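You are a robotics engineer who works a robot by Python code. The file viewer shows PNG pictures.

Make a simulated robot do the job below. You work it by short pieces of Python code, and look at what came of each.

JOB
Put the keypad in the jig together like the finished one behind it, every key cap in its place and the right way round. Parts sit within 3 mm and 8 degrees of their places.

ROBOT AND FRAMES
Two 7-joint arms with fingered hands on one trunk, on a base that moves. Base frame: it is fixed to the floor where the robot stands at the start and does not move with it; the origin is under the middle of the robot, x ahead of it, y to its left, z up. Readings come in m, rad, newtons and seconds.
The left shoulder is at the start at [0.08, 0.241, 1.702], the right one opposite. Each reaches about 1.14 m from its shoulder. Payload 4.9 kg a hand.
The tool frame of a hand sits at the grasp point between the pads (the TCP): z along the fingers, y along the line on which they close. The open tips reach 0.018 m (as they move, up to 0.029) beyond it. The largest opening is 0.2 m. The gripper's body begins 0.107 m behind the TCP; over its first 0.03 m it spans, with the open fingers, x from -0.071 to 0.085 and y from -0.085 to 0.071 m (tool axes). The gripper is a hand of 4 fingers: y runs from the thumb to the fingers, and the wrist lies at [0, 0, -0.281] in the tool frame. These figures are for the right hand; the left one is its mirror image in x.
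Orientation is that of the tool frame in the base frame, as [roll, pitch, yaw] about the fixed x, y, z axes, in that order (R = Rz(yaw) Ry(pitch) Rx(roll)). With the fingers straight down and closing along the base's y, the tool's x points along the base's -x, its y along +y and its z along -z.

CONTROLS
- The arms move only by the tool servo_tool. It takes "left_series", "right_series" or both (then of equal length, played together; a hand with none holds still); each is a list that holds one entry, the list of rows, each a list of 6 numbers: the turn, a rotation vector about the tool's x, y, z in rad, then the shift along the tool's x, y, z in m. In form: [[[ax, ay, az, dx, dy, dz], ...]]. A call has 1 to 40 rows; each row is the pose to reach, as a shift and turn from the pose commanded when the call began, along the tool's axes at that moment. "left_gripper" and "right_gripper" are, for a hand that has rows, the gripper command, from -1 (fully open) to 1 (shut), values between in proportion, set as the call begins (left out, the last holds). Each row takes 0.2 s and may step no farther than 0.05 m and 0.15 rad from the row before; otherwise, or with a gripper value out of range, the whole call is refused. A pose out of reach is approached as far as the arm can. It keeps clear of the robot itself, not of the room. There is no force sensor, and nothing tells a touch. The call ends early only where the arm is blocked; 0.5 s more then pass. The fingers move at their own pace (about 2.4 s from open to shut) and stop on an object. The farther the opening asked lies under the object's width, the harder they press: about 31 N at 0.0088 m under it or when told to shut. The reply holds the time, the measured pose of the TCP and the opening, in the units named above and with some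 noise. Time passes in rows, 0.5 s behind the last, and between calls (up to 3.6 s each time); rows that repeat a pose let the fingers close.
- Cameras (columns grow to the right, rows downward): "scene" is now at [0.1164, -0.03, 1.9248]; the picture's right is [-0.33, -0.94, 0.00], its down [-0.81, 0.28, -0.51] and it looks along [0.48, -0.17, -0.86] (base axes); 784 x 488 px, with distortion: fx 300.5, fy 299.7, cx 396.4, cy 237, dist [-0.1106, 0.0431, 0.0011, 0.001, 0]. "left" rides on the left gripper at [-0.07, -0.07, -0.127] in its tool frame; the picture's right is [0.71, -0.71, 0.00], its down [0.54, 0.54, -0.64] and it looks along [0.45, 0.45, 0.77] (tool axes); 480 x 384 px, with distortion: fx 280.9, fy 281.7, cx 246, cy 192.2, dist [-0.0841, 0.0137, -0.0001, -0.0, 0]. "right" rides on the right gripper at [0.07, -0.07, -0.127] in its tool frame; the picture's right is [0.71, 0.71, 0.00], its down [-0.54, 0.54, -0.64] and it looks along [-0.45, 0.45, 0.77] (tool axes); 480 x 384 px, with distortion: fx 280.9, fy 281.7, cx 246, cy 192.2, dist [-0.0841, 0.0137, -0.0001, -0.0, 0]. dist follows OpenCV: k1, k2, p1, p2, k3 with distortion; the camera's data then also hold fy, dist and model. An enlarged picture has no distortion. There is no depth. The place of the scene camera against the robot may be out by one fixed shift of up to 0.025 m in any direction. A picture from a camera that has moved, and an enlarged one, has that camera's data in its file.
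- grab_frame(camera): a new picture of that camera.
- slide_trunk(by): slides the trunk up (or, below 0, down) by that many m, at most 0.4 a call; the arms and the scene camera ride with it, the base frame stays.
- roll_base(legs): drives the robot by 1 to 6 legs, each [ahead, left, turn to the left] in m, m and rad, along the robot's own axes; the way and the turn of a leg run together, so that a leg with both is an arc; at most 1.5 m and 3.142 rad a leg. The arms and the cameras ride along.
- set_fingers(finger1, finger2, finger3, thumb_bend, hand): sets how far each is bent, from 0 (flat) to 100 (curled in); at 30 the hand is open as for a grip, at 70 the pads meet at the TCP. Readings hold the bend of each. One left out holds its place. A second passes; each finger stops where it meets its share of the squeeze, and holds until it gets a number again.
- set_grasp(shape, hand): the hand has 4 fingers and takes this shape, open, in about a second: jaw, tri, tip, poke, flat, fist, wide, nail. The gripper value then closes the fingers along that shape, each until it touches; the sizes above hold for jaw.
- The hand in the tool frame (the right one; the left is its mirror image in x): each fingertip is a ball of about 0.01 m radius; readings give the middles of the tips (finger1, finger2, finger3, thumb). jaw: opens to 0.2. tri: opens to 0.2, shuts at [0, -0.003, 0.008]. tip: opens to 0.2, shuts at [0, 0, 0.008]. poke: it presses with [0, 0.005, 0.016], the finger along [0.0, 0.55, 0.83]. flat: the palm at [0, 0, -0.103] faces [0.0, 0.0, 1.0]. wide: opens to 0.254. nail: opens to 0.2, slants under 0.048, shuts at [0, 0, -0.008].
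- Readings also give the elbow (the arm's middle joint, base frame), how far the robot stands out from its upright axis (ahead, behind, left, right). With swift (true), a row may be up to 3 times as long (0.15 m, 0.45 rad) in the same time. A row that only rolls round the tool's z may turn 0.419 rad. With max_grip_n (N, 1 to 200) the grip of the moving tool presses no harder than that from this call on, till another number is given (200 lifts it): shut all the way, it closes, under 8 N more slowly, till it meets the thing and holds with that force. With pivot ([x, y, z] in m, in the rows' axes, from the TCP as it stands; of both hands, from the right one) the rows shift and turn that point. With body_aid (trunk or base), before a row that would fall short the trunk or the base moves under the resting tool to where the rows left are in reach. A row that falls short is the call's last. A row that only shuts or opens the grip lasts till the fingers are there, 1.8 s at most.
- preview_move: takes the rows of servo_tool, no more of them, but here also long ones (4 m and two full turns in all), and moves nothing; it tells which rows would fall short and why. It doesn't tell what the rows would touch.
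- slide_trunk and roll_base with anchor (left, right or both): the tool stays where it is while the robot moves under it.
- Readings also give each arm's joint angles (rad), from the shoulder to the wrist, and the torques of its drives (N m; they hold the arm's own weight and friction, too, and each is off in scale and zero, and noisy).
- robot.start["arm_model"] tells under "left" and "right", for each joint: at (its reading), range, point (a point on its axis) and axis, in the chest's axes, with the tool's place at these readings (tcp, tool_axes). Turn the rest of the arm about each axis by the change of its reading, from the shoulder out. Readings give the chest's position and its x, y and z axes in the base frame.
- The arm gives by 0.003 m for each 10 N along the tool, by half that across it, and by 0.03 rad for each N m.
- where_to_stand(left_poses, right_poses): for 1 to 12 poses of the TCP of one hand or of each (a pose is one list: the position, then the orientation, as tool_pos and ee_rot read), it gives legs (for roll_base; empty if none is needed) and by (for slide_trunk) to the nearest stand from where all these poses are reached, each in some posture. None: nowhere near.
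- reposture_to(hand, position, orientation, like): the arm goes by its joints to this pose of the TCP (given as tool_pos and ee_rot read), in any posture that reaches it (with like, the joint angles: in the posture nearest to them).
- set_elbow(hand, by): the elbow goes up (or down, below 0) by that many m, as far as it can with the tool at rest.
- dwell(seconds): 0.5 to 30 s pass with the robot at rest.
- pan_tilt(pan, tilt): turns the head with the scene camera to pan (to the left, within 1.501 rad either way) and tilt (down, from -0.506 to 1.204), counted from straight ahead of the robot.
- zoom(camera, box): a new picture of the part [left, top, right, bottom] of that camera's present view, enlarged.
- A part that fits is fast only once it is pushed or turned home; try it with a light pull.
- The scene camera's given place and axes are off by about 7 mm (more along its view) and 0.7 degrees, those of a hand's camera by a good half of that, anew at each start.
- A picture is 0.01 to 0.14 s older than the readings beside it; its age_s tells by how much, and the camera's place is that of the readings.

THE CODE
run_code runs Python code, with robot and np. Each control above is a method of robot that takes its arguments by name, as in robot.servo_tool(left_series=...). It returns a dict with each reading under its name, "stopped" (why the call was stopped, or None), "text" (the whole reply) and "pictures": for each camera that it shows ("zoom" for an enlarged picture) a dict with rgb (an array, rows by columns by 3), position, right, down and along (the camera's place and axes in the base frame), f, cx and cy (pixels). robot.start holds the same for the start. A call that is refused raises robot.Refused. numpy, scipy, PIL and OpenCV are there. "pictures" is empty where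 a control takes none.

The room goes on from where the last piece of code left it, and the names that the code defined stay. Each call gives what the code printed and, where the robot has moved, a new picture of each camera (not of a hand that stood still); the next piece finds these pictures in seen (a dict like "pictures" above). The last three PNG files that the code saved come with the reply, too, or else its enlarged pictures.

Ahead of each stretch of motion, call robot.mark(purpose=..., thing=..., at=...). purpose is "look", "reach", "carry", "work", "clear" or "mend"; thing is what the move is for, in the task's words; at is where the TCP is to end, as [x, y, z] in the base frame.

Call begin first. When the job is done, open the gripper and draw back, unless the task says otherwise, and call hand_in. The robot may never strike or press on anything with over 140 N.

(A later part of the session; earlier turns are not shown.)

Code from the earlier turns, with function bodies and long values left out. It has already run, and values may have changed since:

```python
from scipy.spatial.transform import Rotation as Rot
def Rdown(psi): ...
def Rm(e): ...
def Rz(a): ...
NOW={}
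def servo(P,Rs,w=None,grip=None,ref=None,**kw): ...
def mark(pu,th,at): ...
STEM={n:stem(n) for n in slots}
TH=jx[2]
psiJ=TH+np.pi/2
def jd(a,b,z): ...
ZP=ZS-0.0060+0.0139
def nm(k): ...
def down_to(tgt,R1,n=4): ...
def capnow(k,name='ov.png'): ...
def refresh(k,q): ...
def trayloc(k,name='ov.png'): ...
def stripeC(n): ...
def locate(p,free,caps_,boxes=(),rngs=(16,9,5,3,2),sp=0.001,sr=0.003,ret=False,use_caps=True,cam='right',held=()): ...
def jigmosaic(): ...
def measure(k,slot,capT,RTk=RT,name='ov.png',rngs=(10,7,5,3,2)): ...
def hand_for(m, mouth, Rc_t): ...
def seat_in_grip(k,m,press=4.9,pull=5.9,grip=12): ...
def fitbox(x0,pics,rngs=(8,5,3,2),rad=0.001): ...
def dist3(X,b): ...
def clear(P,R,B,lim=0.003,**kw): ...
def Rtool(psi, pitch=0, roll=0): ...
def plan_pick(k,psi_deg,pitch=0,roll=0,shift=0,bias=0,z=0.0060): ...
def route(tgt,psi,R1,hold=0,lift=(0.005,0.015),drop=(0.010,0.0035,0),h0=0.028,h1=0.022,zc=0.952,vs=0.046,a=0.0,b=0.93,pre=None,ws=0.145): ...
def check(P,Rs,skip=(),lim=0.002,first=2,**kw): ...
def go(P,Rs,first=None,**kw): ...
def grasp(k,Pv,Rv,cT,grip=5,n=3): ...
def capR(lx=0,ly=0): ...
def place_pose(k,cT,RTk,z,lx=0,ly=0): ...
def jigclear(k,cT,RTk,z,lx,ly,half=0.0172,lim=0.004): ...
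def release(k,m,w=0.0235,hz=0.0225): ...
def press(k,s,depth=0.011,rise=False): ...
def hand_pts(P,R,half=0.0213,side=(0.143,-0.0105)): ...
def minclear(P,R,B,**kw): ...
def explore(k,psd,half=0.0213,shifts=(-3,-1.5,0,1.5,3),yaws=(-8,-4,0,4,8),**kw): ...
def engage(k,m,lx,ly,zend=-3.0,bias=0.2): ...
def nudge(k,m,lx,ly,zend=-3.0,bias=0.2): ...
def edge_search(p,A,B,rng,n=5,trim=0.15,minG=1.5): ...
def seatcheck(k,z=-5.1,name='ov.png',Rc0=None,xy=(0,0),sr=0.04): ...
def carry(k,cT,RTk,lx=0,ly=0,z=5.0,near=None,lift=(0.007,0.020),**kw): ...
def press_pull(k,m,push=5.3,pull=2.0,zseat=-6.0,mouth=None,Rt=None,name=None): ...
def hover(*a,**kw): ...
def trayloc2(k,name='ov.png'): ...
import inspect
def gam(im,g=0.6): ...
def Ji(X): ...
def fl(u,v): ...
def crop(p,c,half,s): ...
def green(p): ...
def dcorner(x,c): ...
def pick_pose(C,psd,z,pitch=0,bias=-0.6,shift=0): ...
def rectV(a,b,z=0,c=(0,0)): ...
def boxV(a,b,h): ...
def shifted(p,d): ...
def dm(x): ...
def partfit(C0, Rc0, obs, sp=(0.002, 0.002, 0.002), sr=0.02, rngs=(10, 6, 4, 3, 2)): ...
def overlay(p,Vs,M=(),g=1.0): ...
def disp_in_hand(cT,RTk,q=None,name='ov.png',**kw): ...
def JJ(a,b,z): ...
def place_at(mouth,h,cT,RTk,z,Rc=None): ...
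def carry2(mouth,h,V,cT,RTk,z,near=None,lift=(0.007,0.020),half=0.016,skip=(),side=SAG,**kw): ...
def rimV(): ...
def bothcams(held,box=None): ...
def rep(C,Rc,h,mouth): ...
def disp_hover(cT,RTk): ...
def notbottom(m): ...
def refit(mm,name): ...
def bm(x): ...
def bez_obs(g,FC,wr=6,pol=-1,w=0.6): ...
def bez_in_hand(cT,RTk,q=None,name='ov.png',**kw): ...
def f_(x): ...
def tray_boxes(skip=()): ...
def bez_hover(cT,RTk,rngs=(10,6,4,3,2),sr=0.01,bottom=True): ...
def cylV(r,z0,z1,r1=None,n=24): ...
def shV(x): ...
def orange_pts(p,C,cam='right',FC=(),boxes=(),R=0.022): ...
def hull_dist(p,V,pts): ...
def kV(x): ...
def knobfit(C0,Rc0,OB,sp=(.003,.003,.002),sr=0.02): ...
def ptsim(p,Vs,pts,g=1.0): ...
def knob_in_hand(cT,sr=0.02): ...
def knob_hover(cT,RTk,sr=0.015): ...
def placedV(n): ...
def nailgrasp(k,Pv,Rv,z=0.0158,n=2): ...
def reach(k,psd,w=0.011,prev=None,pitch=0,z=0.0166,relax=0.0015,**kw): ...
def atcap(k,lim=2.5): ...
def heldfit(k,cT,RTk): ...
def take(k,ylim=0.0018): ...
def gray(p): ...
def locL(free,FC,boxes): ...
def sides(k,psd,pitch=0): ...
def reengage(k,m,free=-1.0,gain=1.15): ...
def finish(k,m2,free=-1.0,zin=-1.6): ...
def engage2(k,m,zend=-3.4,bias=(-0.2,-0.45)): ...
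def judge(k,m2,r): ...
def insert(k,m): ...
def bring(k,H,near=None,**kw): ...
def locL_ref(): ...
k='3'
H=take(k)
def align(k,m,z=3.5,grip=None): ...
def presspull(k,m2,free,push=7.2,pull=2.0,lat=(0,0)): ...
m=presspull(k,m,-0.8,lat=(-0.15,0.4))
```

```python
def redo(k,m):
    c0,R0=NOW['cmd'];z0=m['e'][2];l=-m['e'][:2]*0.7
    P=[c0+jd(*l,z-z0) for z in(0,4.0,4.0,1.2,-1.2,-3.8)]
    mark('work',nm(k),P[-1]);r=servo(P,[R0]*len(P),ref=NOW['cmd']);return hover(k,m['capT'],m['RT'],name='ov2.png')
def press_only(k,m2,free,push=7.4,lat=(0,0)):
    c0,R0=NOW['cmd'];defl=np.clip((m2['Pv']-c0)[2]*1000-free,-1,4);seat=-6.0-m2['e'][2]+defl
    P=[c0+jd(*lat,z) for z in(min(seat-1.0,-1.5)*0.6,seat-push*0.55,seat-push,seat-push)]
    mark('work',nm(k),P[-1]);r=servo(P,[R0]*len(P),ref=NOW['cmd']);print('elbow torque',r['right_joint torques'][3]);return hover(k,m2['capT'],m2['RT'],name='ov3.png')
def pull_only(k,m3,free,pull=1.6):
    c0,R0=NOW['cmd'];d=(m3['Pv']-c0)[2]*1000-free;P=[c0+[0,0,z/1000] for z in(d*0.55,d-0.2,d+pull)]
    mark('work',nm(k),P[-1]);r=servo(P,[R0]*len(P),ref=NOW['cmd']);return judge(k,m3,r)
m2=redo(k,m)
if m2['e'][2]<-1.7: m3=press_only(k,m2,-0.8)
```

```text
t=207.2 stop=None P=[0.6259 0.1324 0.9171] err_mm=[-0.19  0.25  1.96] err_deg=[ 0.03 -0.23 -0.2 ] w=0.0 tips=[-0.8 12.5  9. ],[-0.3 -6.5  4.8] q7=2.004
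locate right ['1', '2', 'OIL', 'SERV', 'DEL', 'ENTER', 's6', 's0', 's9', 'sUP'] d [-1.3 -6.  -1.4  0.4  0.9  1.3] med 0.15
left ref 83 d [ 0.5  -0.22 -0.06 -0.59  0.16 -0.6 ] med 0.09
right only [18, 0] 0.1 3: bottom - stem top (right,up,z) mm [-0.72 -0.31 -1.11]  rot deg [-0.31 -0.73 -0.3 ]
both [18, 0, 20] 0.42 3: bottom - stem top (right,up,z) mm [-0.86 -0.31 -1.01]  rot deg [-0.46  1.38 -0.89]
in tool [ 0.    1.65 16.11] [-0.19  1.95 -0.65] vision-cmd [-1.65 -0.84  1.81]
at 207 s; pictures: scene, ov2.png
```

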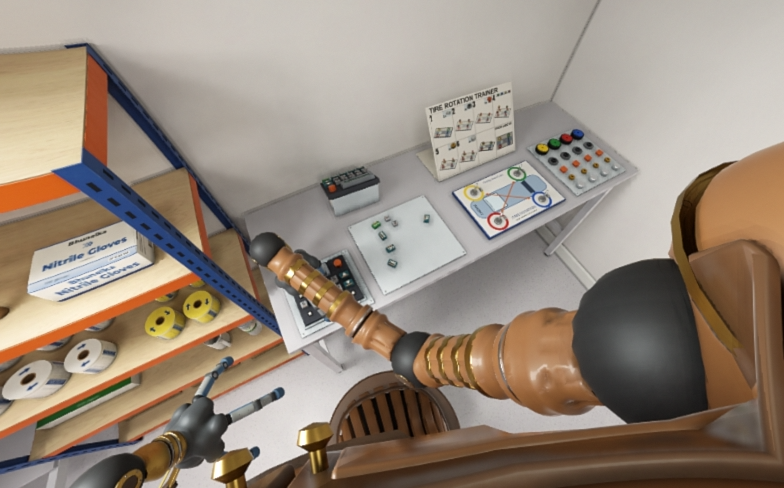

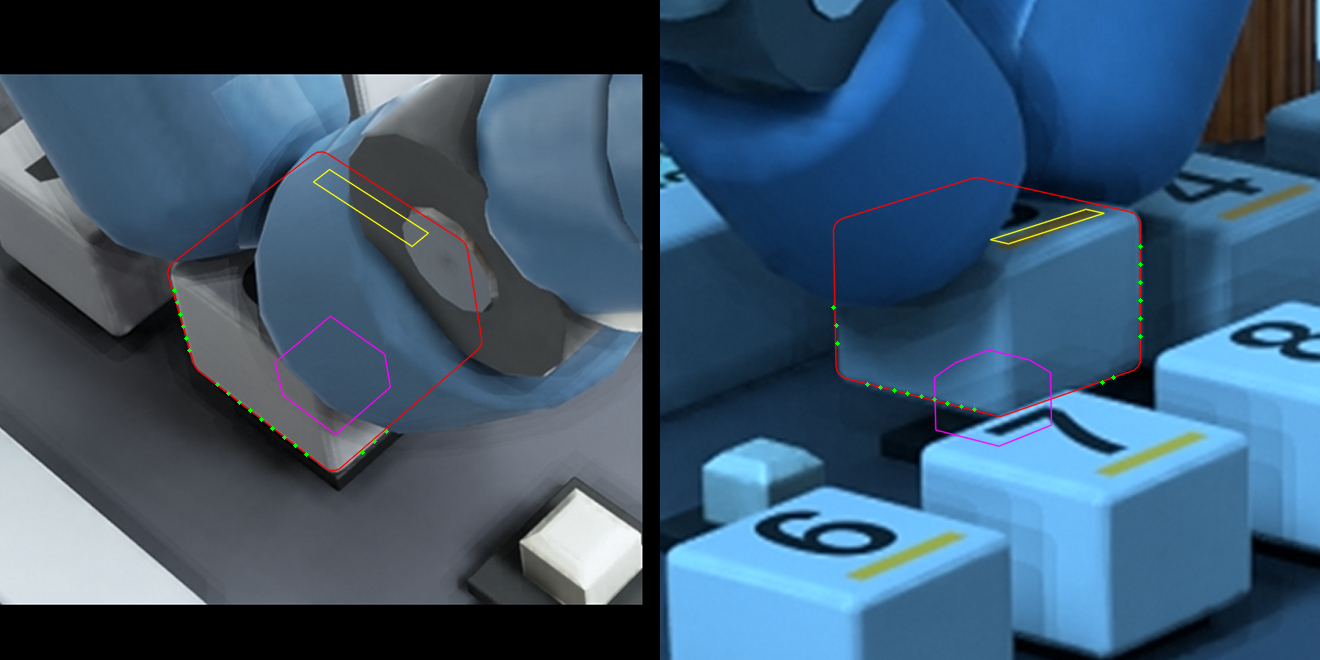

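```python
c0,R0=NOW['cmd'];defl=2.6;seat=-6.0+1.05+defl
P=[c0+jd(0.8,0.35,z) for z in(2.0,1.2,-1.0,seat-2,seat-5,seat-7.4,seat-7.4)]
mark('work',nm(k),P[-1]);r=servo(P,[R0]*len(P),ref=NOW['cmd']);print('elbow torque',r['right_joint torques'][3]);m3=hover(k,m2['capT'],m2['RT'],name='ov3.png')
```

```text
t=208.7 stop=None P=[0.6256 0.1311 0.912 ] err_mm=[-0.95 -0.25  6.63] err_deg=[ 0.23 -0.35 -0.27] w=0.0003 tips=[-0.8 12.5  9. ],[-0.5 -5.7  4.9] q7=2.005
elbow torque 6.72
locate right ['1', '2', 'OIL', 'SERV', 'DEL', 'ENTER', 's6', 's0', 's9', 'sUP'] d [-2.6 -3.6 -0.   0.   0.   0.6] med 0.16
left ref 82 d [ 0.18 -0.25  0.28 -0.73 -0.03 -0.79] med 0.08
right only [18, 0] 0.16 3: bottom - stem top (right,up,z) mm [-0.1  -0.04 -6.04]  rot deg [-0.41  1.18 -0.47]
both [18, 0, 9] 0.22 3: bottom - stem top (right,up,z) mm [-0.15  0.03 -5.89]  rot deg [-0.12  1.43 -0.49]
in tool [-0.01  1.89 15.94] [0.12 0.02 0.45] vision-cmd [-1.84 -0.59  6.47]
at 209 s; pictures: scene, right, ov3.png
```

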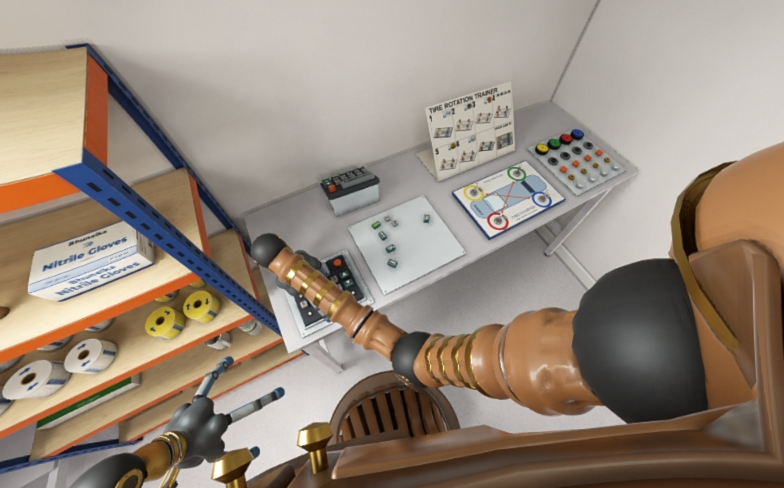

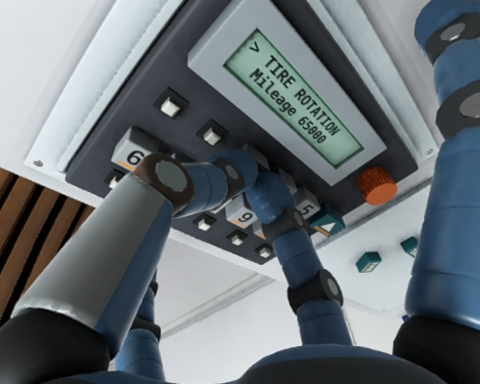

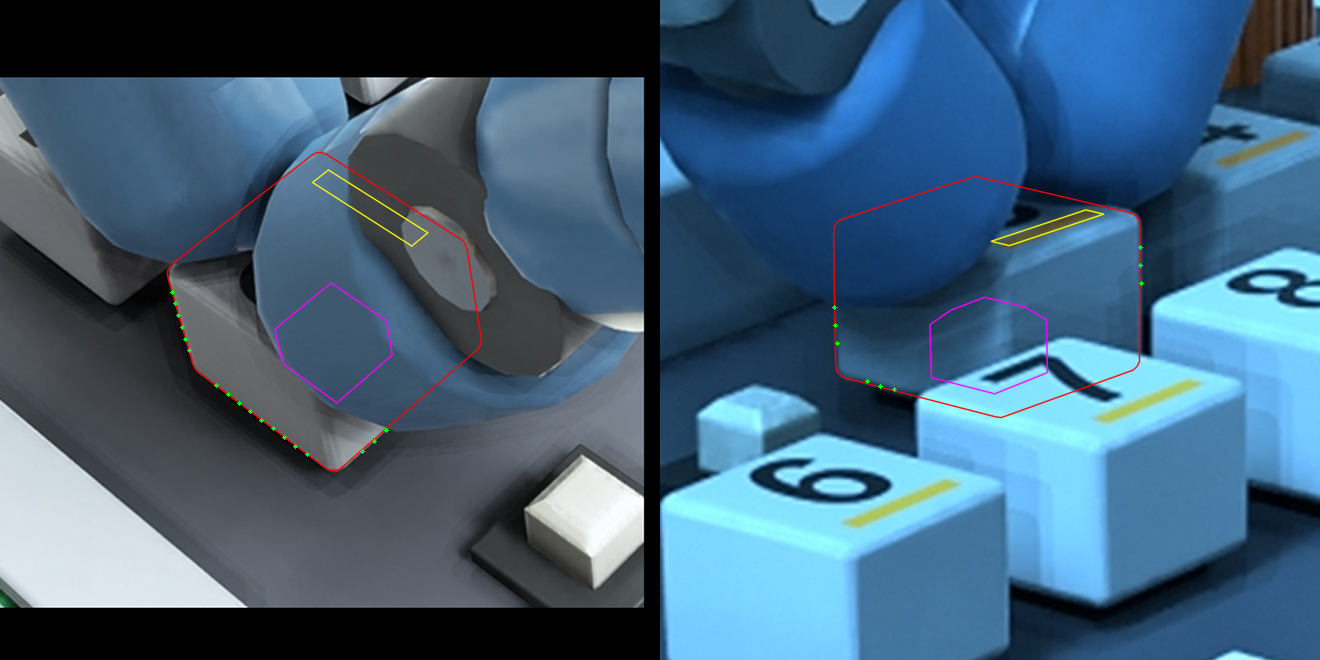

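```python
m=pull_only(k,m3,-0.8,pull=1.4)
```

```text
t=209.7 stop=None P=[0.6257 0.1296 0.9148] err_mm=[-0.91 -1.78  0.72] err_deg=[ 0.26 -0.23 -0.17] w=0.0 tips=[-0.8 12.5  9. ],[ 0.  -7.   7.2] q7=2.0
locate right ['1', '2', 'OIL', 'SERV', 'DEL', 'ENTER', 's6', 's0', 's9', 'sUP'] d [-1.9 -5.4 -0.7 -0.1 -1.4  1.1] med 0.17
left ref 82 d [ 0.44 -0.01 -0.36 -0.3  -0.07 -0.73] med 0.09
right only [18, 0] 0.12 3: bottom - stem top (right,up,z) mm [-0.27  0.3  -4.61]  rot deg [-0.29  1.29 -0.47]
both [18, 0, 10] 0.15 3: bottom - stem top (right,up,z) mm [ 0.25 -0.02 -5.33]  rot deg [-0.51  0.84 -0.3 ]
in tool [-0.06  1.25 16.52] [-0.23 -0.74  0.12] vision-cmd [-1.55 -1.38 -0.94]
elbow torque 12.42
3 ROSE
at 210 s; pictures: scene, ov3.png
```

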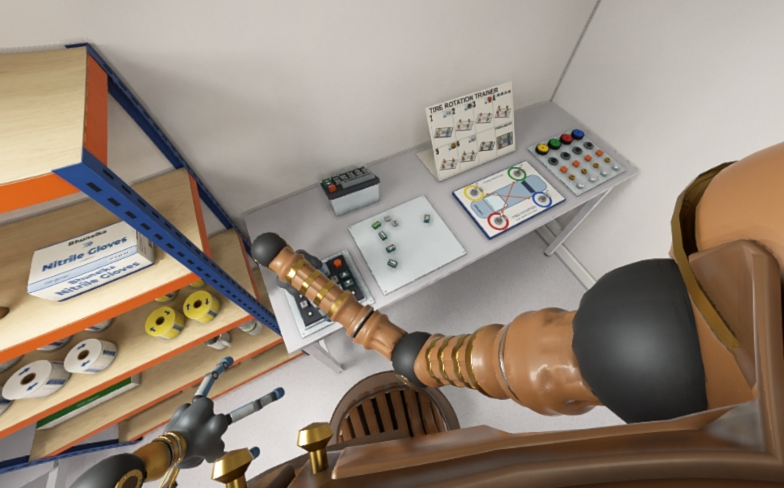

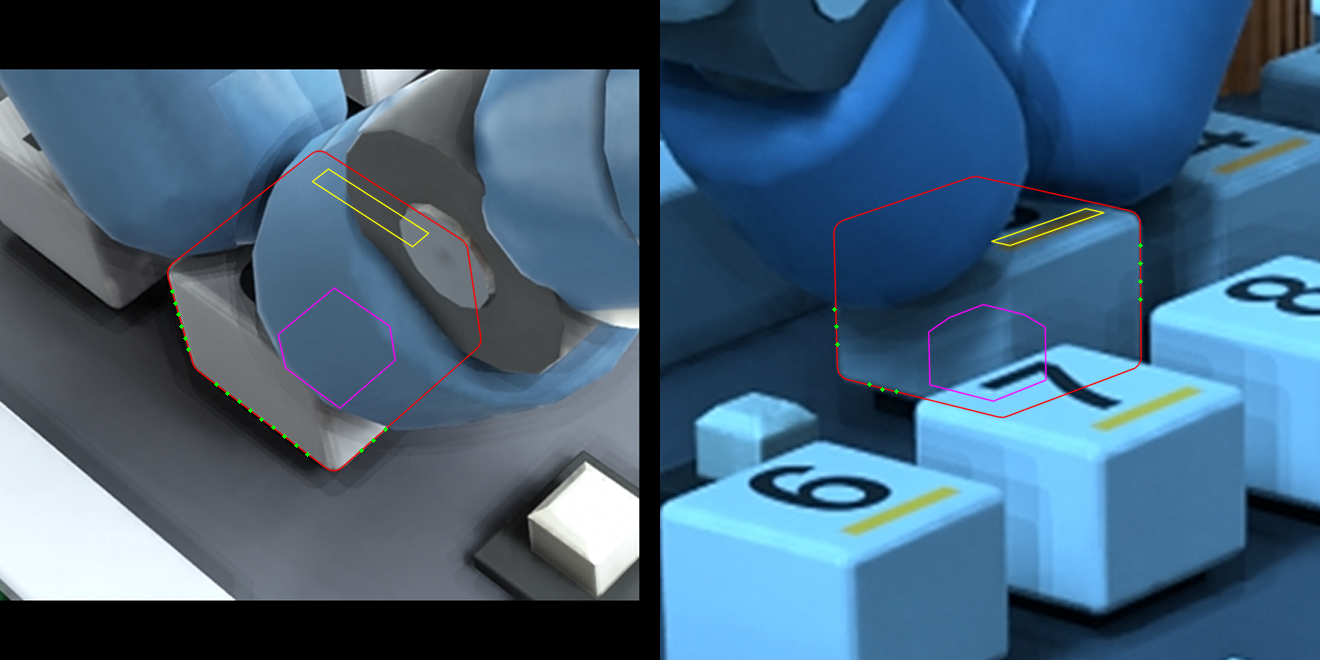

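```python
c0,R0=NOW['cmd'];off=c0-m['Pv'];R1=Rdown(psiJ-np.pi/2);Ct=STEM[k]+[0,0,-0.0050+0.0139]
cT0=m['capT'];cT1=np.array([0,-0.0009,0.0162]);dR=Rot.from_matrix(R0.T@R1).as_rotvec();P=[c0]*2;Rs=[R0]*2
for f in(0.5,1.0):
    R=R0@Rot.from_rotvec(dR*f).as_matrix();P.append(Ct-R@(cT0+(cT1-cT0)*f)+off*[1,1,0.5]+[0,0,0.001*(f<1)]);Rs.append(R)
mark('mend',nm(k),P[-1]);r=servo(P,Rs,w=0.012,ref=NOW['cmd'])
m=seatcheck(k,z=-5.1);print(m['capT']*1000)
```

```text
t=211.4 stop=None P=[0.6275 0.1248 0.9148] err_mm=[ 0.19 -2.17  0.81] err_deg=[ 0.1  -0.19 -0.03] w=0.0115 tips=[ 0.  17.   8.1],[  0.7 -16.4   8.7] q7=1.955
locate right ['1', '2', 'SERV', 'DEL', 'ENTER', 's0', 's8', 's9', 'sUP'] d [-1.1 -7.7  1.5 -0.   0.1  1. ] med 0.17
locate left ['1', '2', 'OIL', 'TIRE', 'SERV', 'DEL', 'ENTER'] d [-0.6 -0.1  0.2 -0.  -0.3 -0.3] med 0.1
{'n': [31, 9, 19], 'med': 0.21, 'sd': array([0.45, 0.47, 0.39, 0.05, 0.07, 0.06])}
3: bottom - stem top (right,up,z) mm [ 0.18  0.12 -4.79]  rot deg [-0.04  0.67 -0.07]
vision-cmd [-1.34 -2.12  0.24] tcp over seated top [ 1.66  0.09 17.91]
[ 0.0476 -1.2624 16.6095]
at 211 s; pictures: scene, right, ov.png
```

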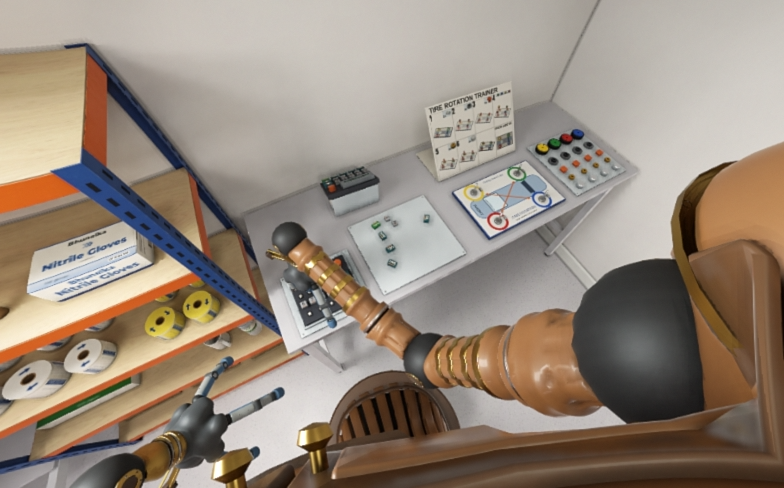

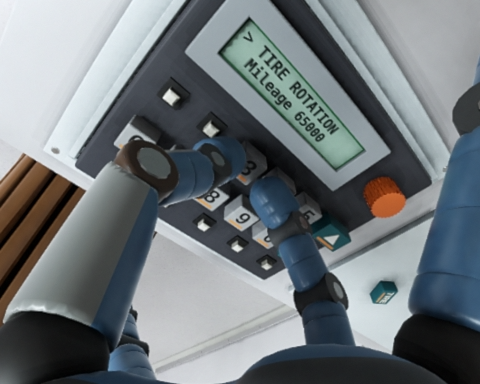

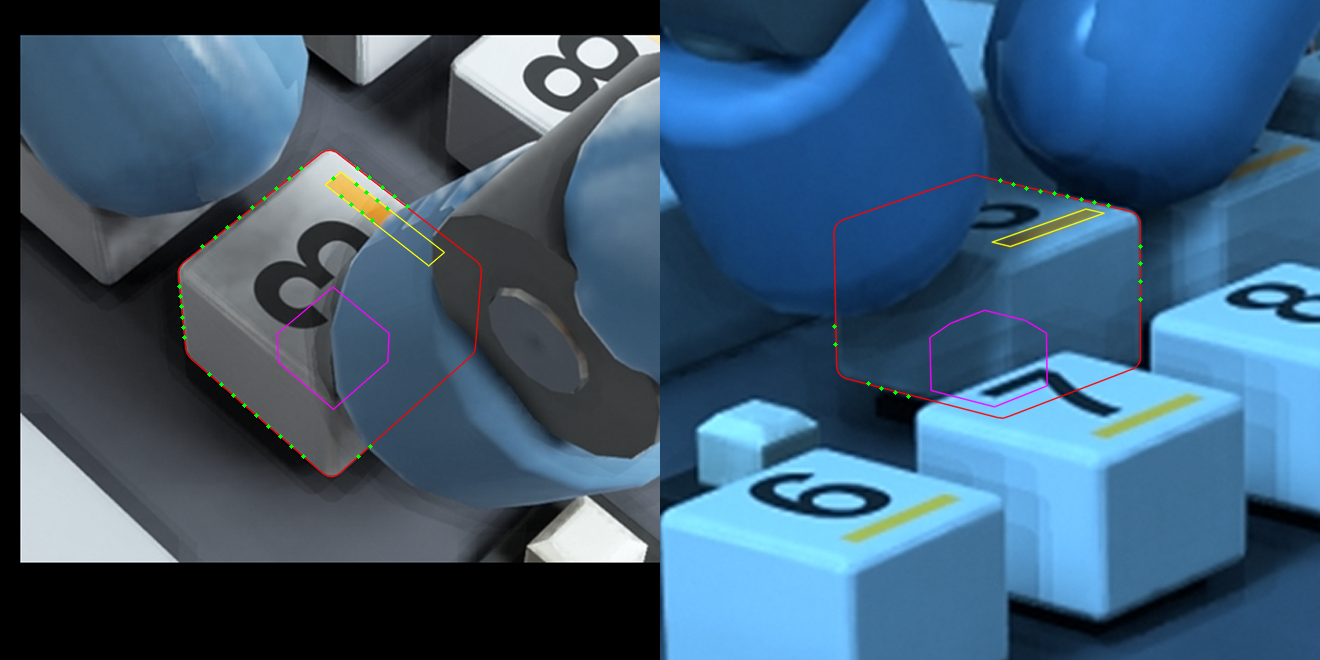

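```python
c0,R0=NOW['cmd'];t=c0-[0,0,0.0006]
P=[t,t,t,t+[0,0,0.005],t+[0,0,0.0125]];mark('mend',nm(k),P[-1])
r=servo(P[:2],[R0]*2,w=0.0,grip=16,ref=NOW['cmd']);print(r['right_fingertips'])
r=servo(P[2:],[R0]*3,ref=NOW['cmd']);print(r['right_fingertips'],r['right_joint torques'])
m=hover(k,np.array([0,-0.0013,0.0163]),H[1])
```

```text
t=212.5 stop=None P=[0.6269 0.1257 0.9148] err_mm=[-0.39 -1.26  1.4 ] err_deg=[-0.04 -0.3  -0.05] w=0.0 tips=[-0.7 10.7  9.1],[-0.5 -8.3  7.3] q7=1.955
[[0.1368, 0.0003, -0.0051], [-0.0007, 0.0107, 0.0091], [-0.1399, 0.0003, -0.0086], [-0.0005, -0.0083, 0.0073]]
t=213.5 stop=None P=[0.6269 0.1261 0.9261] err_mm=[-0.33 -0.92  0.19] err_deg=[ 0.1  -0.21 -0.07] w=0.0 tips=[-0.2 10.8  7.4],[-0.5 -8.3  7.3] q7=1.953
[[0.1245, -0.0008, 0.0028], [-0.0002, 0.0108, 0.0074], [-0.1232, -0.0002, 0.0034], [-0.0005, -0.0083, 0.0073]] [0.53, 21.53, -0.46, 12.81, 0.0, -0.01, 0.02]
locate right ['1', '2', 'OIL', 'SERV', 'DEL', 'ENTER', 's6', 's0', 's9', 'sUP'] d [-1.1 -5.1  0.7 -0.1 -0.1  1.7] med 0.16
left ref 91 d [ 0.47 -0.2  -0.16 -0.55  0.12 -0.66] med 0.09
right only [18, 0] 0.06 3: bottom - stem top (right,up,z) mm [-0.22 -0.37  6.1 ]  rot deg [-0.42  0.42 -0.16]
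both [18, 0, 29] 0.25 3: bottom - stem top (right,up,z) mm [-0.09 -0.54  5.51]  rot deg [ 0.14  1.71 -0.15]
in tool [-0.42 -0.41 16.87] [0.1  1.55 0.13] vision-cmd [-1.74 -1.29 -1.1 ]
at 214 s; pictures: scene, right, ov.png
```

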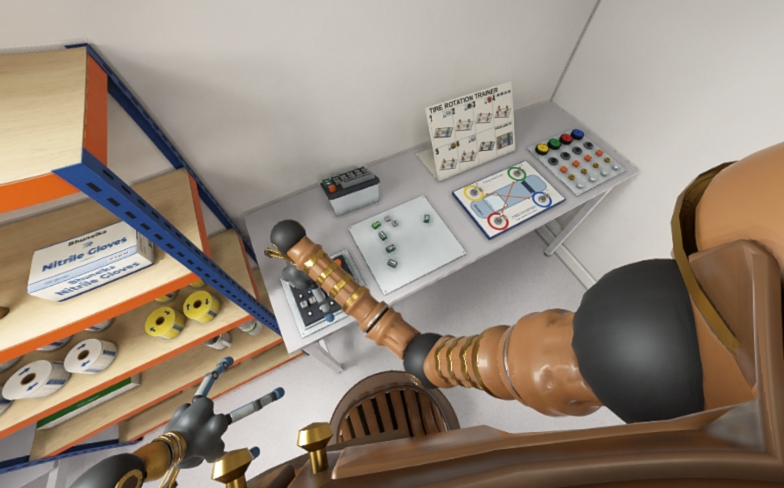

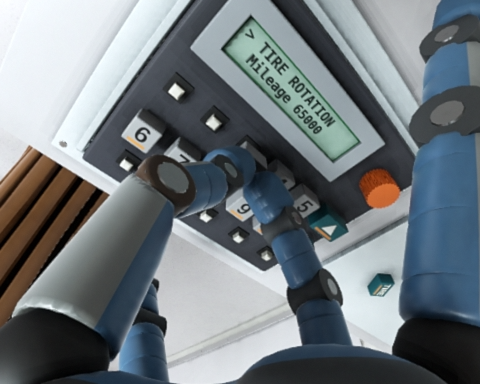

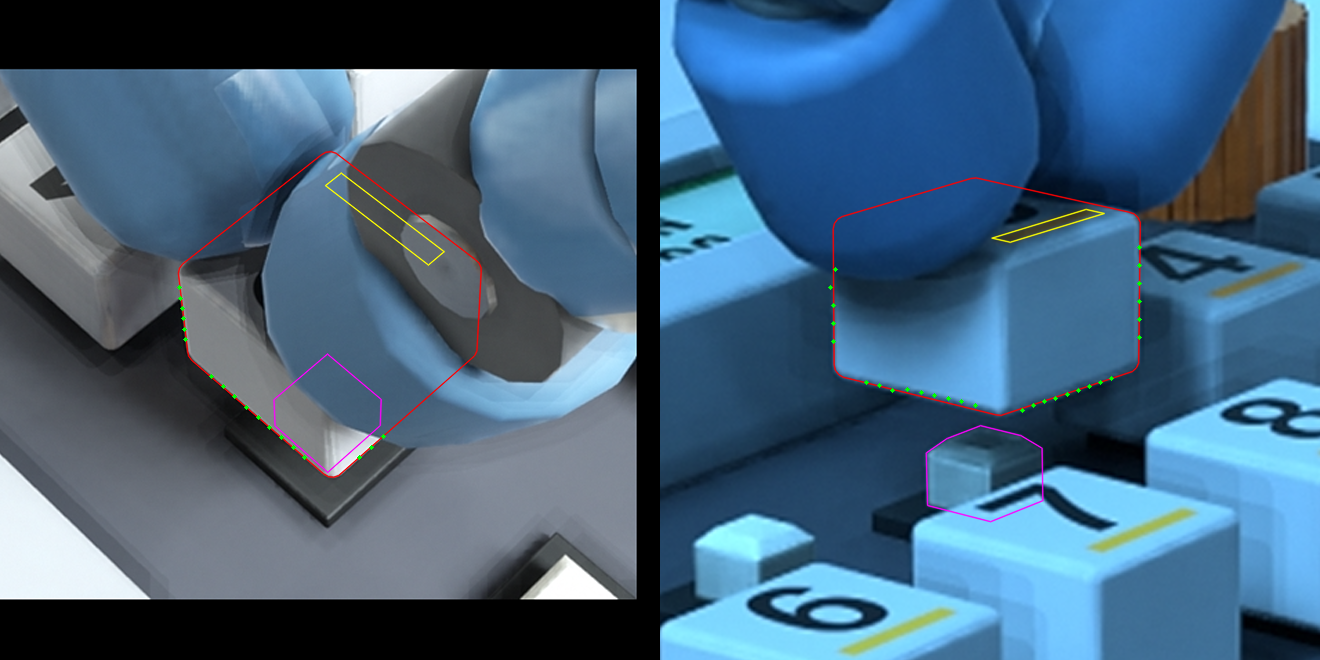

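```python
free=-1.0;m['Rc']=Rz(TH)@Rot.from_rotvec(np.radians([0,1.0,-0.15])).as_matrix()
engage2(k,m,bias=(-0.05,-0.3));m2=hover(k,m['capT'],m['RT'],name='ov2.png')
if m2['e'][2]<-1.7: m3=press_only(k,m2,free,lat=-m2['e'][:2]*0.6)
```

```text
t=214.6 stop=None P=[0.6261 0.1267 0.9182] err_mm=[-1.32 -1.01  1.35] err_deg=[-0.16 -0.16 -0.28] w=0.0 tips=[-0.2 10.8  7.4],[-0.5 -8.3  7.3] q7=1.96
locate right ['1', '2', 'OIL', 'SERV', 'DEL', 'ENTER', 's6', 's0', 's9', 'sUP'] d [-0.9 -4.6 -0.6  0.8  0.1  1. ] med 0.19
left ref 87 d [ 0.7  -0.18 -0.15 -0.6   0.25 -0.49] med 0.1
right only [18, 0] 0.2 3: bottom - stem top (right,up,z) mm [ 0.31 -0.4  -1.59]  rot deg [-0.32  0.39 -0.24]
both [18, 0, 20] 0.39 3: bottom - stem top (right,up,z) mm [ 0.07 -0.34 -1.38]  rot deg [-0.34  2.04 -0.7 ]
in tool [-0.26 -0.28 16.6 ] [-0.38  1.55 -0.56] vision-cmd [-1.76 -1.73  0.74]
at 215 s; pictures: scene, right, ov2.png
```

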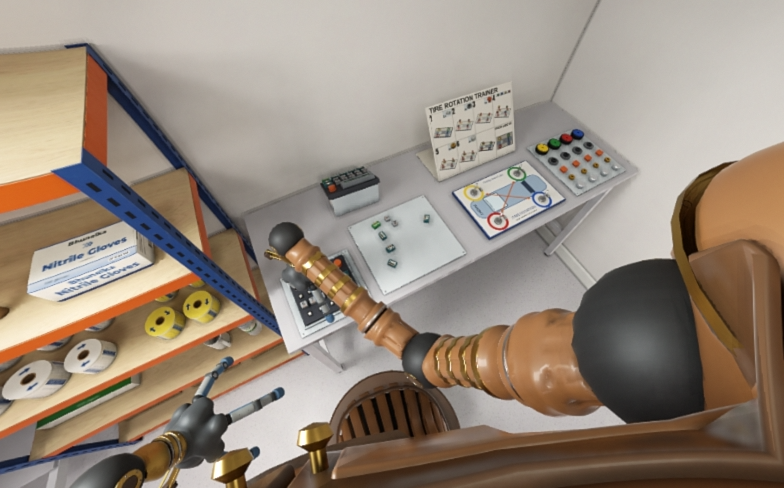

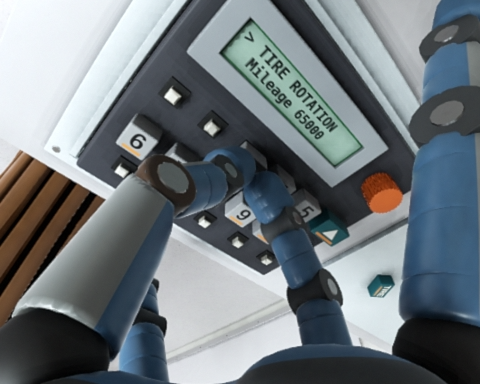

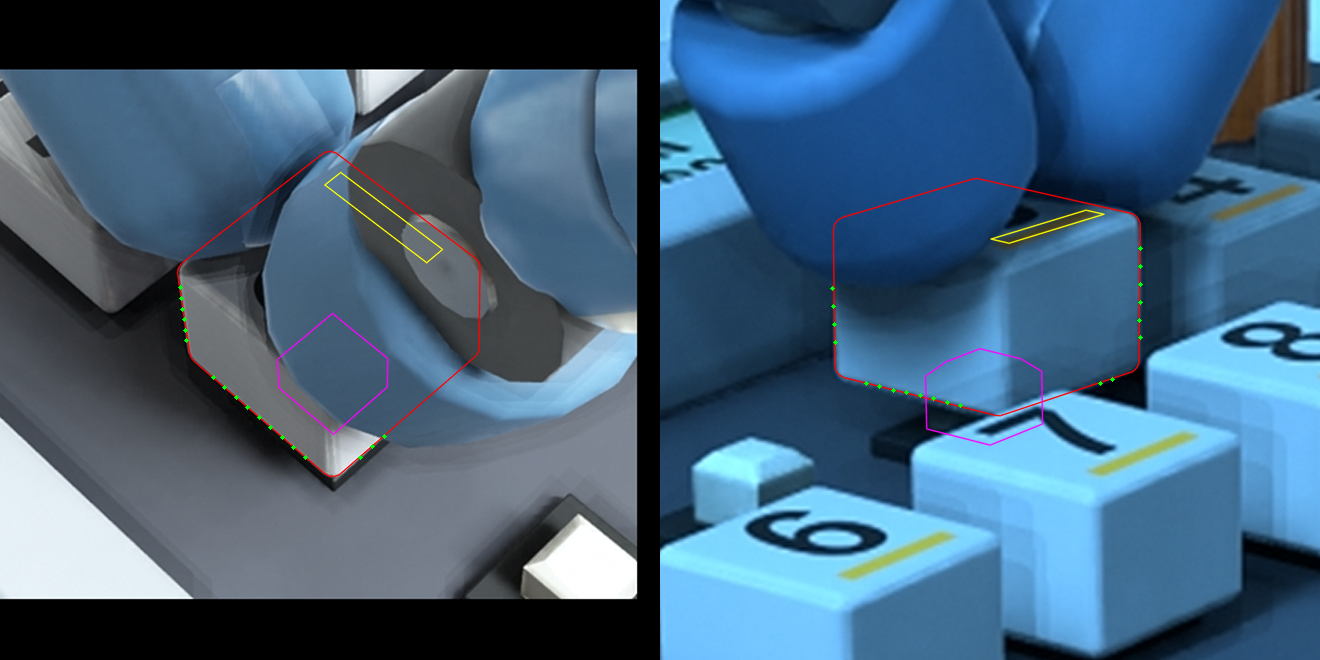

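```python
m3=press_only(k,m2,free,lat=(-0.05,0.45),push=8.0)
```

```text
t=215.6 stop=None P=[0.6268 0.1268 0.9131] err_mm=[-1.1  -1.05  7.08] err_deg=[-0.26 -0.27 -0.2 ] w=0.0 tips=[-0.2 10.8  7.4],[-0.5 -8.3  7.3] q7=1.96
elbow torque 6.94
locate right ['1', '2', 'OIL', 'SERV', 'DEL', 'ENTER', 's6', 's0', 's9', 'sUP'] d [-0.6 -5.9  0.6  0.3  0.2  0.9] med 0.19
left ref 75 d [-0.28  0.04  0.86 -1.41 -0.21 -1.13] med 0.08
right only [17, 0] 0.17 3: bottom - stem top (right,up,z) mm [ 0.04 -0.18 -6.38]  rot deg [-0.32  1.62 -0.73]
both [17, 0, 10] 0.17 3: bottom - stem top (right,up,z) mm [-0.13 -0.01 -5.95]  rot deg [-0.27  1.48 -0.76]
in tool [-0.2 -0.1 16.1] [-0.02 -0.46 -0.04] vision-cmd [-2.06 -1.3   6.56]
at 216 s; pictures: scene, right, ov3.png
```

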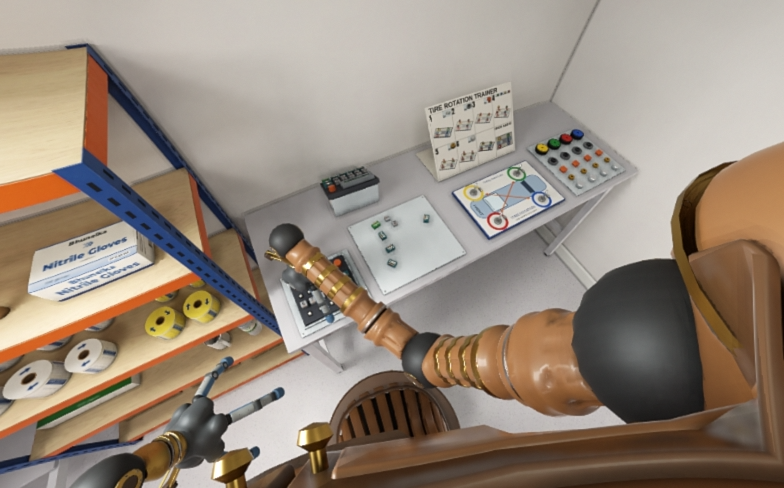

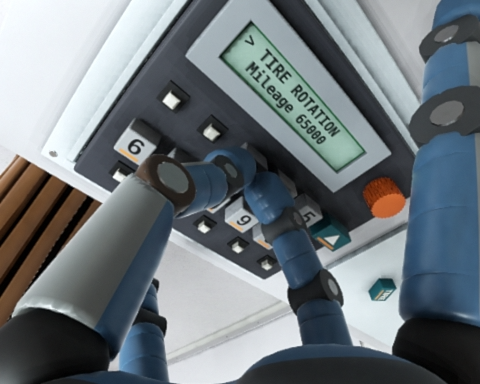

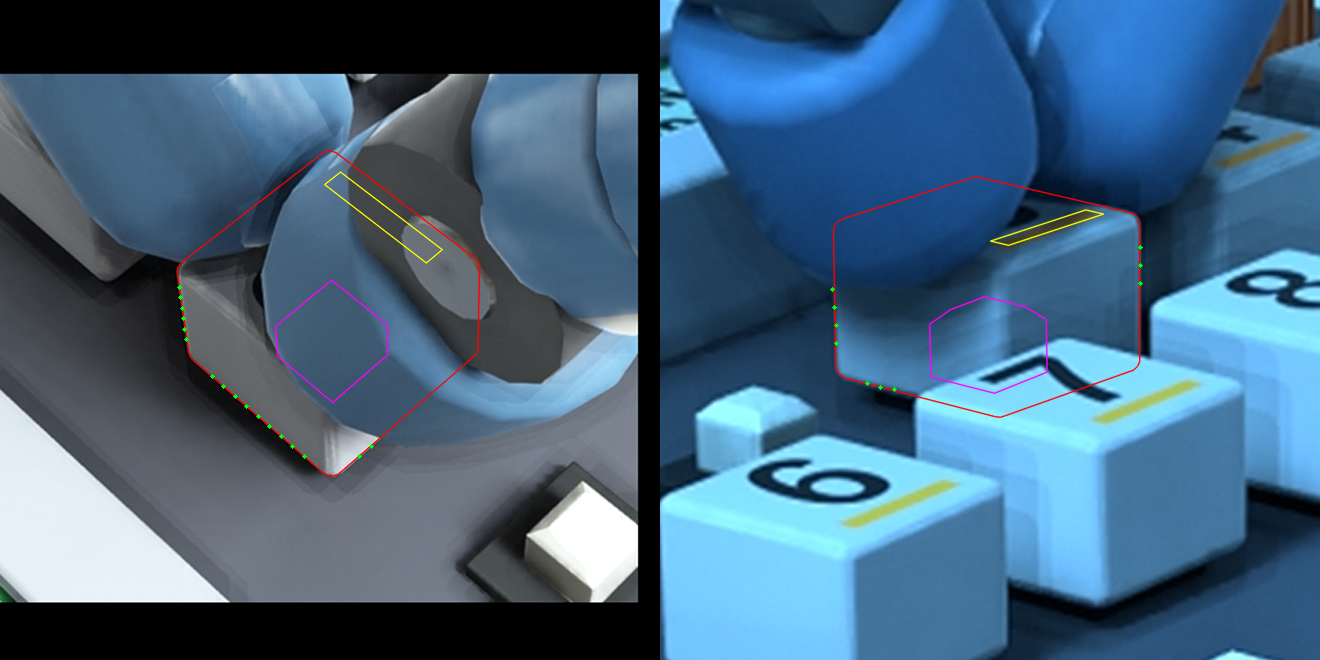

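```python
m=pull_only(k,m3,-1.0,pull=1.0)
```

```text
t=216.3 stop=None P=[0.6269 0.1257 0.9134] err_mm=[-1.01 -2.08 -1.16] err_deg=[-0.18 -0.03 -0.19] w=0.0 tips=[-0.2 10.8  7.4],[-0.5 -8.3  7.3] q7=1.962
locate right ['1', '2', 'OIL', 'SERV', 'DEL', 'ENTER', 's6', 's0', 's9', 'sUP'] d [-0.5 -5.   0.6 -0.3 -0.5  0.4] med 0.18
left ref 84 d [ 0.43 -0.11 -0.38 -0.29 -0.22 -0.53] med 0.09
right only [17, 0] 0.13 3: bottom - stem top (right,up,z) mm [-0.21  0.1  -5.69]  rot deg [-0.36  1.34 -0.79]
both [17, 0, 10] 0.18 3: bottom - stem top (right,up,z) mm [-0.12  0.05 -5.82]  rot deg [-0.15  1.43 -0.79]
in tool [-0.27 -0.19 16.2 ] [ 0.32 -0.15 -0.07] vision-cmd [-1.89 -1.39 -1.77]
elbow torque 13.95
t=216.6 stop=None P=[0.6267 0.1258 0.9136] err_mm=[-1.21 -2.06 -1.55] err_deg=[-0.17 -0.07 -0.18] w=0.0 tips=[-0.2 10.8  7.4],[-0.5 -8.3  7.3] q7=1.962
locate right ['1', '2', 'OIL', 'SERV', 'DEL', 'ENTER', 's6', 's0', 's9', 'sUP'] d [-0.9 -5.5  2.  -0.1 -0.7  0.5] med 0.18
left ref 82 d [ 0.33 -0.6  -0.09 -0.04  0.03 -0.34] med 0.08
right only [17, 0] 0.09 3: bottom - stem top (right,up,z) mm [-0.24  0.12 -5.63]  rot deg [-0.27  1.33 -0.82]
both [17, 0, 10] 0.18 3: bottom - stem top (right,up,z) mm [-0.1   0.05 -5.85]  rot deg [ 0.09  1.53 -0.84]
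in tool [-0.25 -0.15 16.31] [ 0.51 -0.01 -0.04] vision-cmd [-1.97 -1.39 -2.32]
elbow torque 15.67
3 HOME, holds
at 217 s; pictures: scene, ov3.png
```

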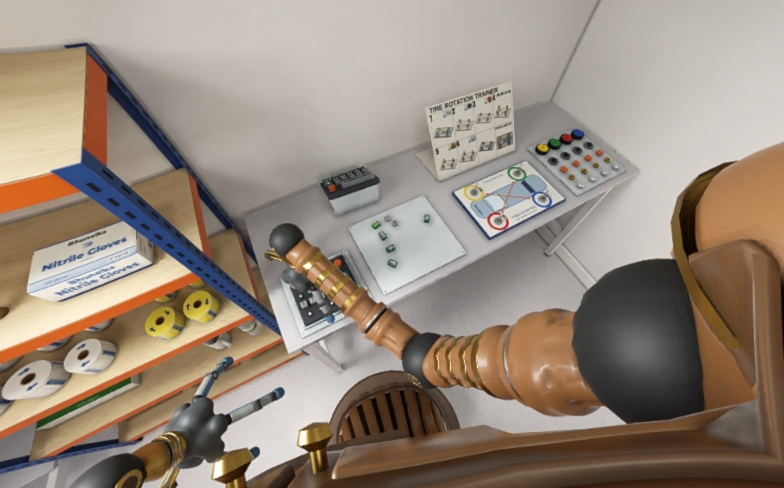

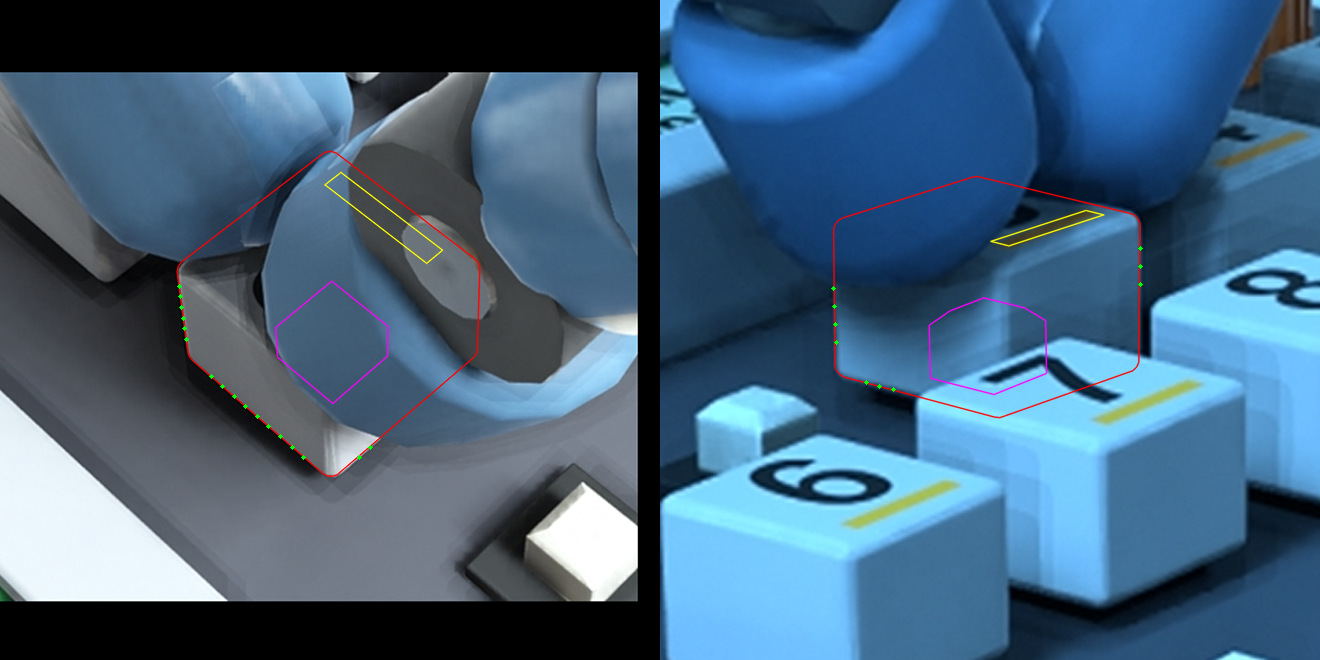

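```python
def hop(k,psi,m,w=0.011,relax=0.0013,pitch=0):
    c0,R0=NOW['cmd'];off=(c0-m['Pv'])*[1,1,0]+[0,0,0.0004];R1=Rtool(psi,pitch);tgt=np.r_[STEM[k][:2],ZP]-R1@np.array([0,-0.001,0.0162])+off
    up=np.array([0,0,1.]);dR=Rot.from_matrix(R0.T@R1).as_rotvec();n=max(2,int(np.ceil(np.linalg.norm(dR)/0.14)))
    P=[c0-up*relax]*2+[c0+up*0.006];Rs=[R0]*3
    for i in range(1,n+1):
        f=i/n;P.append(c0+(tgt-c0)*f+up*(0.007+0.005*np.sin(np.pi*f)));Rs.append(R0@Rot.from_rotvec(dR*f).as_matrix())
    P+=[tgt+up*0.003,tgt];Rs+=[R1]*2
    mark('reach',nm(k),tgt);r=go(P,Rs,w=w);mm=seatcheck(k,z=-6.0,sr=0.01);print('in tool',(mm['capT']*1000).round(2));return mm
def grip_pull(k,mm,pull=1.5):
    c0,R0=NOW['cmd'];now=mm['capT']
    if now[2]>0.0172 or abs(now[1]+0.001)>0.0018:
        d=R0@(now-np.array([now[0],now[1]+(-0.001-now[1])*0.7,0.0161]));mark('reach',nm(k),c0+d);servo([c0+d],[R0],ref=NOW['cmd']);mm=seatcheck(k,z=-6.0,sr=0.01);c0,R0=NOW['cmd'];now=mm['capT'];print('in tool',now*1000)
        if now[2]>0.0173: return mm
    lift=max(0,0.0163-now[2])*0.8
    mark('work',nm(k),c0+[0,0,lift+pull/1000]);r=servo([c0+[0,0,lift]]*3+[c0+[0,0,lift+pull/1000]],[R0]*4,w=0.0,grip=16,ref=NOW['cmd']);print(r['right_fingertips'])
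    mm=dict(mm);mm['capT']=np.array([now[0],now[1],0.0163]);return judge(k,mm,r)
k='8';mm=hop(k,psiJ-np.pi/2,m)
```

```text
t=218.3 stop=None P=[0.5925 0.1212 0.9137] err_mm=[-1.67  0.06  0.79] err_deg=[-0.08  0.07 -0.07] w=0.0118 tips=[ 0.  16.2  7.7],[  0.2 -15.6   8.4] q7=2.005
locate right ['1', '2', 'SERV', 'sDN', 's6', 's8', 'sUP', 's5', 's4', 's3'] d [-0.6 -6.2 -0.1  1.   0.1  0.4] med 0.21
locate left ['1', '2', 'OIL', 'TIRE', 'SERV', 'DEL', 'ENTER'] d [-1.2 -0.8 -0.7 -1.6  0.1  0.5] med 0.09
{'n': [30, 11, 24], 'med': 0.13, 'sd': array([0.32, 0.32, 0.3 , 0.05, 0.04, 0.04])}
8: bottom - stem top (right,up,z) mm [ 0.11  0.07 -6.02]  rot deg [-0.06 -0.16  0.18]
vision-cmd [-1.95 -0.26  0.61] tcp over seated top [-0.11  0.22 17.21]
in tool [-0.05  0.21 17.12]
at 218 s; pictures: scene, right, ov.png
```

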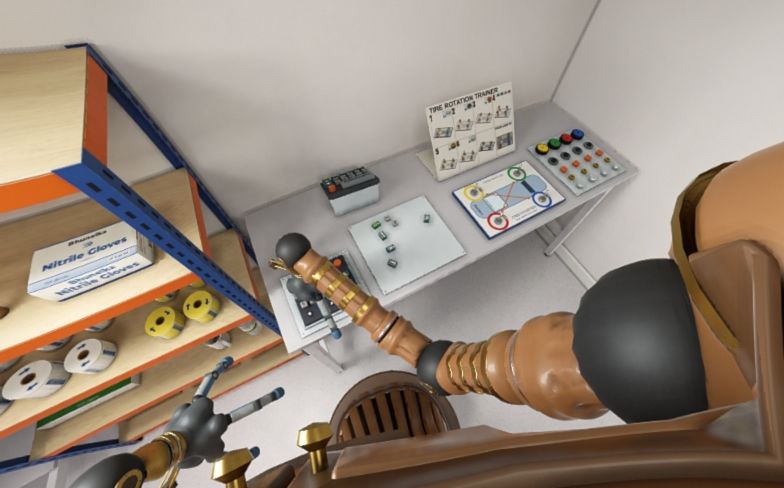

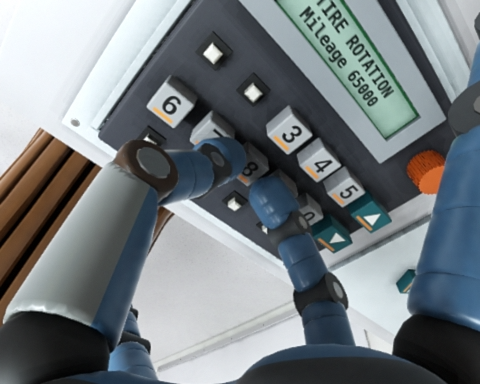

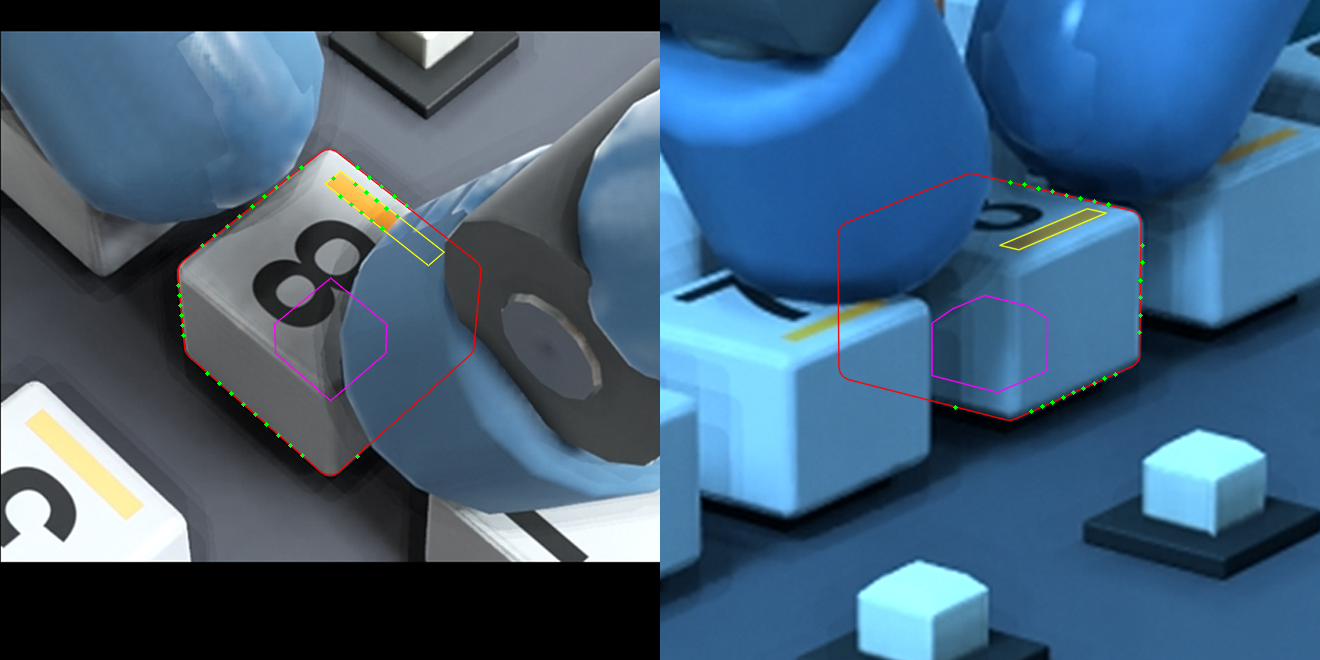

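```python
exec(inspect.getsource(grip_pull).replace("lift=max(0,0.0163-now[2])*0.8","lift=(0.0163-now[2])*0.8"))
m=grip_pull(k,mm)
```

```text
t=220.0 stop=None P=[0.5934 0.12   0.9136] err_mm=[-0.77 -1.1  -0.14] err_deg=[ 0.05 -0.03  0.  ] w=0.0003 tips=[-0.3 10.5  9.7],[-0.1 -7.7  8. ] q7=2.004
[[0.1266, -0.0002, 0.0008], [-0.0003, 0.0105, 0.0097], [-0.1259, -0.0004, 0.0009], [-0.0001, -0.0077, 0.008]]
locate right ['1', '2', 'OIL', 'SERV', 'sDN', 's6', 's7', 'sUP', 's5', 's4', 's3'] d [-2.5 -5.  -0.   0.  -0.3  0.5] med 0.23
left ref 81 d [ 0.67 -0.54 -0.38 -0.05  0.12 -0.25] med 0.13
right only [17, 0] 0.05 8: bottom - stem top (right,up,z) mm [-0.15  0.31 -5.39]  rot deg [-0.19 -0.03  0.15]
both [17, 0, 15] 0.09 8: bottom - stem top (right,up,z) mm [ 0.18 -0.01 -6.08]  rot deg [-0.51  0.06  0.14]
in tool [-0.22 -0.42 17.02] [-0.53  0.22 -0.15] vision-cmd [-1.64 -0.97 -0.41]
elbow torque 13.12
t=220.7 stop=None P=[0.5929 0.1204 0.9159] err_mm=[-1.31 -0.69  1.02] err_deg=[ 0.08 -0.13 -0.04] w=0.0003 tips=[-0.3 10.5  9.7],[-0.1 -7.7  8. ] q7=2.005
locate right ['1', '2', 'OIL', 'SERV', 'sDN', 's6', 's7', 'sUP', 's5', 's4', 's3'] d [-3.2 -4.3 -0.2  0.4 -0.4  1. ] med 0.23
left ref 79 d [ 0.71 -0.5  -0.22 -0.34  0.32 -0.39] med 0.13
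right only [18, 0] 0.06 8: bottom - stem top (right,up,z) mm [ 0.09  0.01 -3.54]  rot deg [-0.16  0.02  0.12]
both [18, 0, 18] 0.25 8: bottom - stem top (right,up,z) mm [ 0.38 -0.3  -4.22]  rot deg [-0.37  0.81 -0.  ]
in tool [-0.26 -0.12 17.  ] [-0.48  1.   -0.28] vision-cmd [-1.94 -1.09  0.34]
elbow torque 11.91
8 ROSE
at 221 s; pictures: scene, right, ov3.png
```

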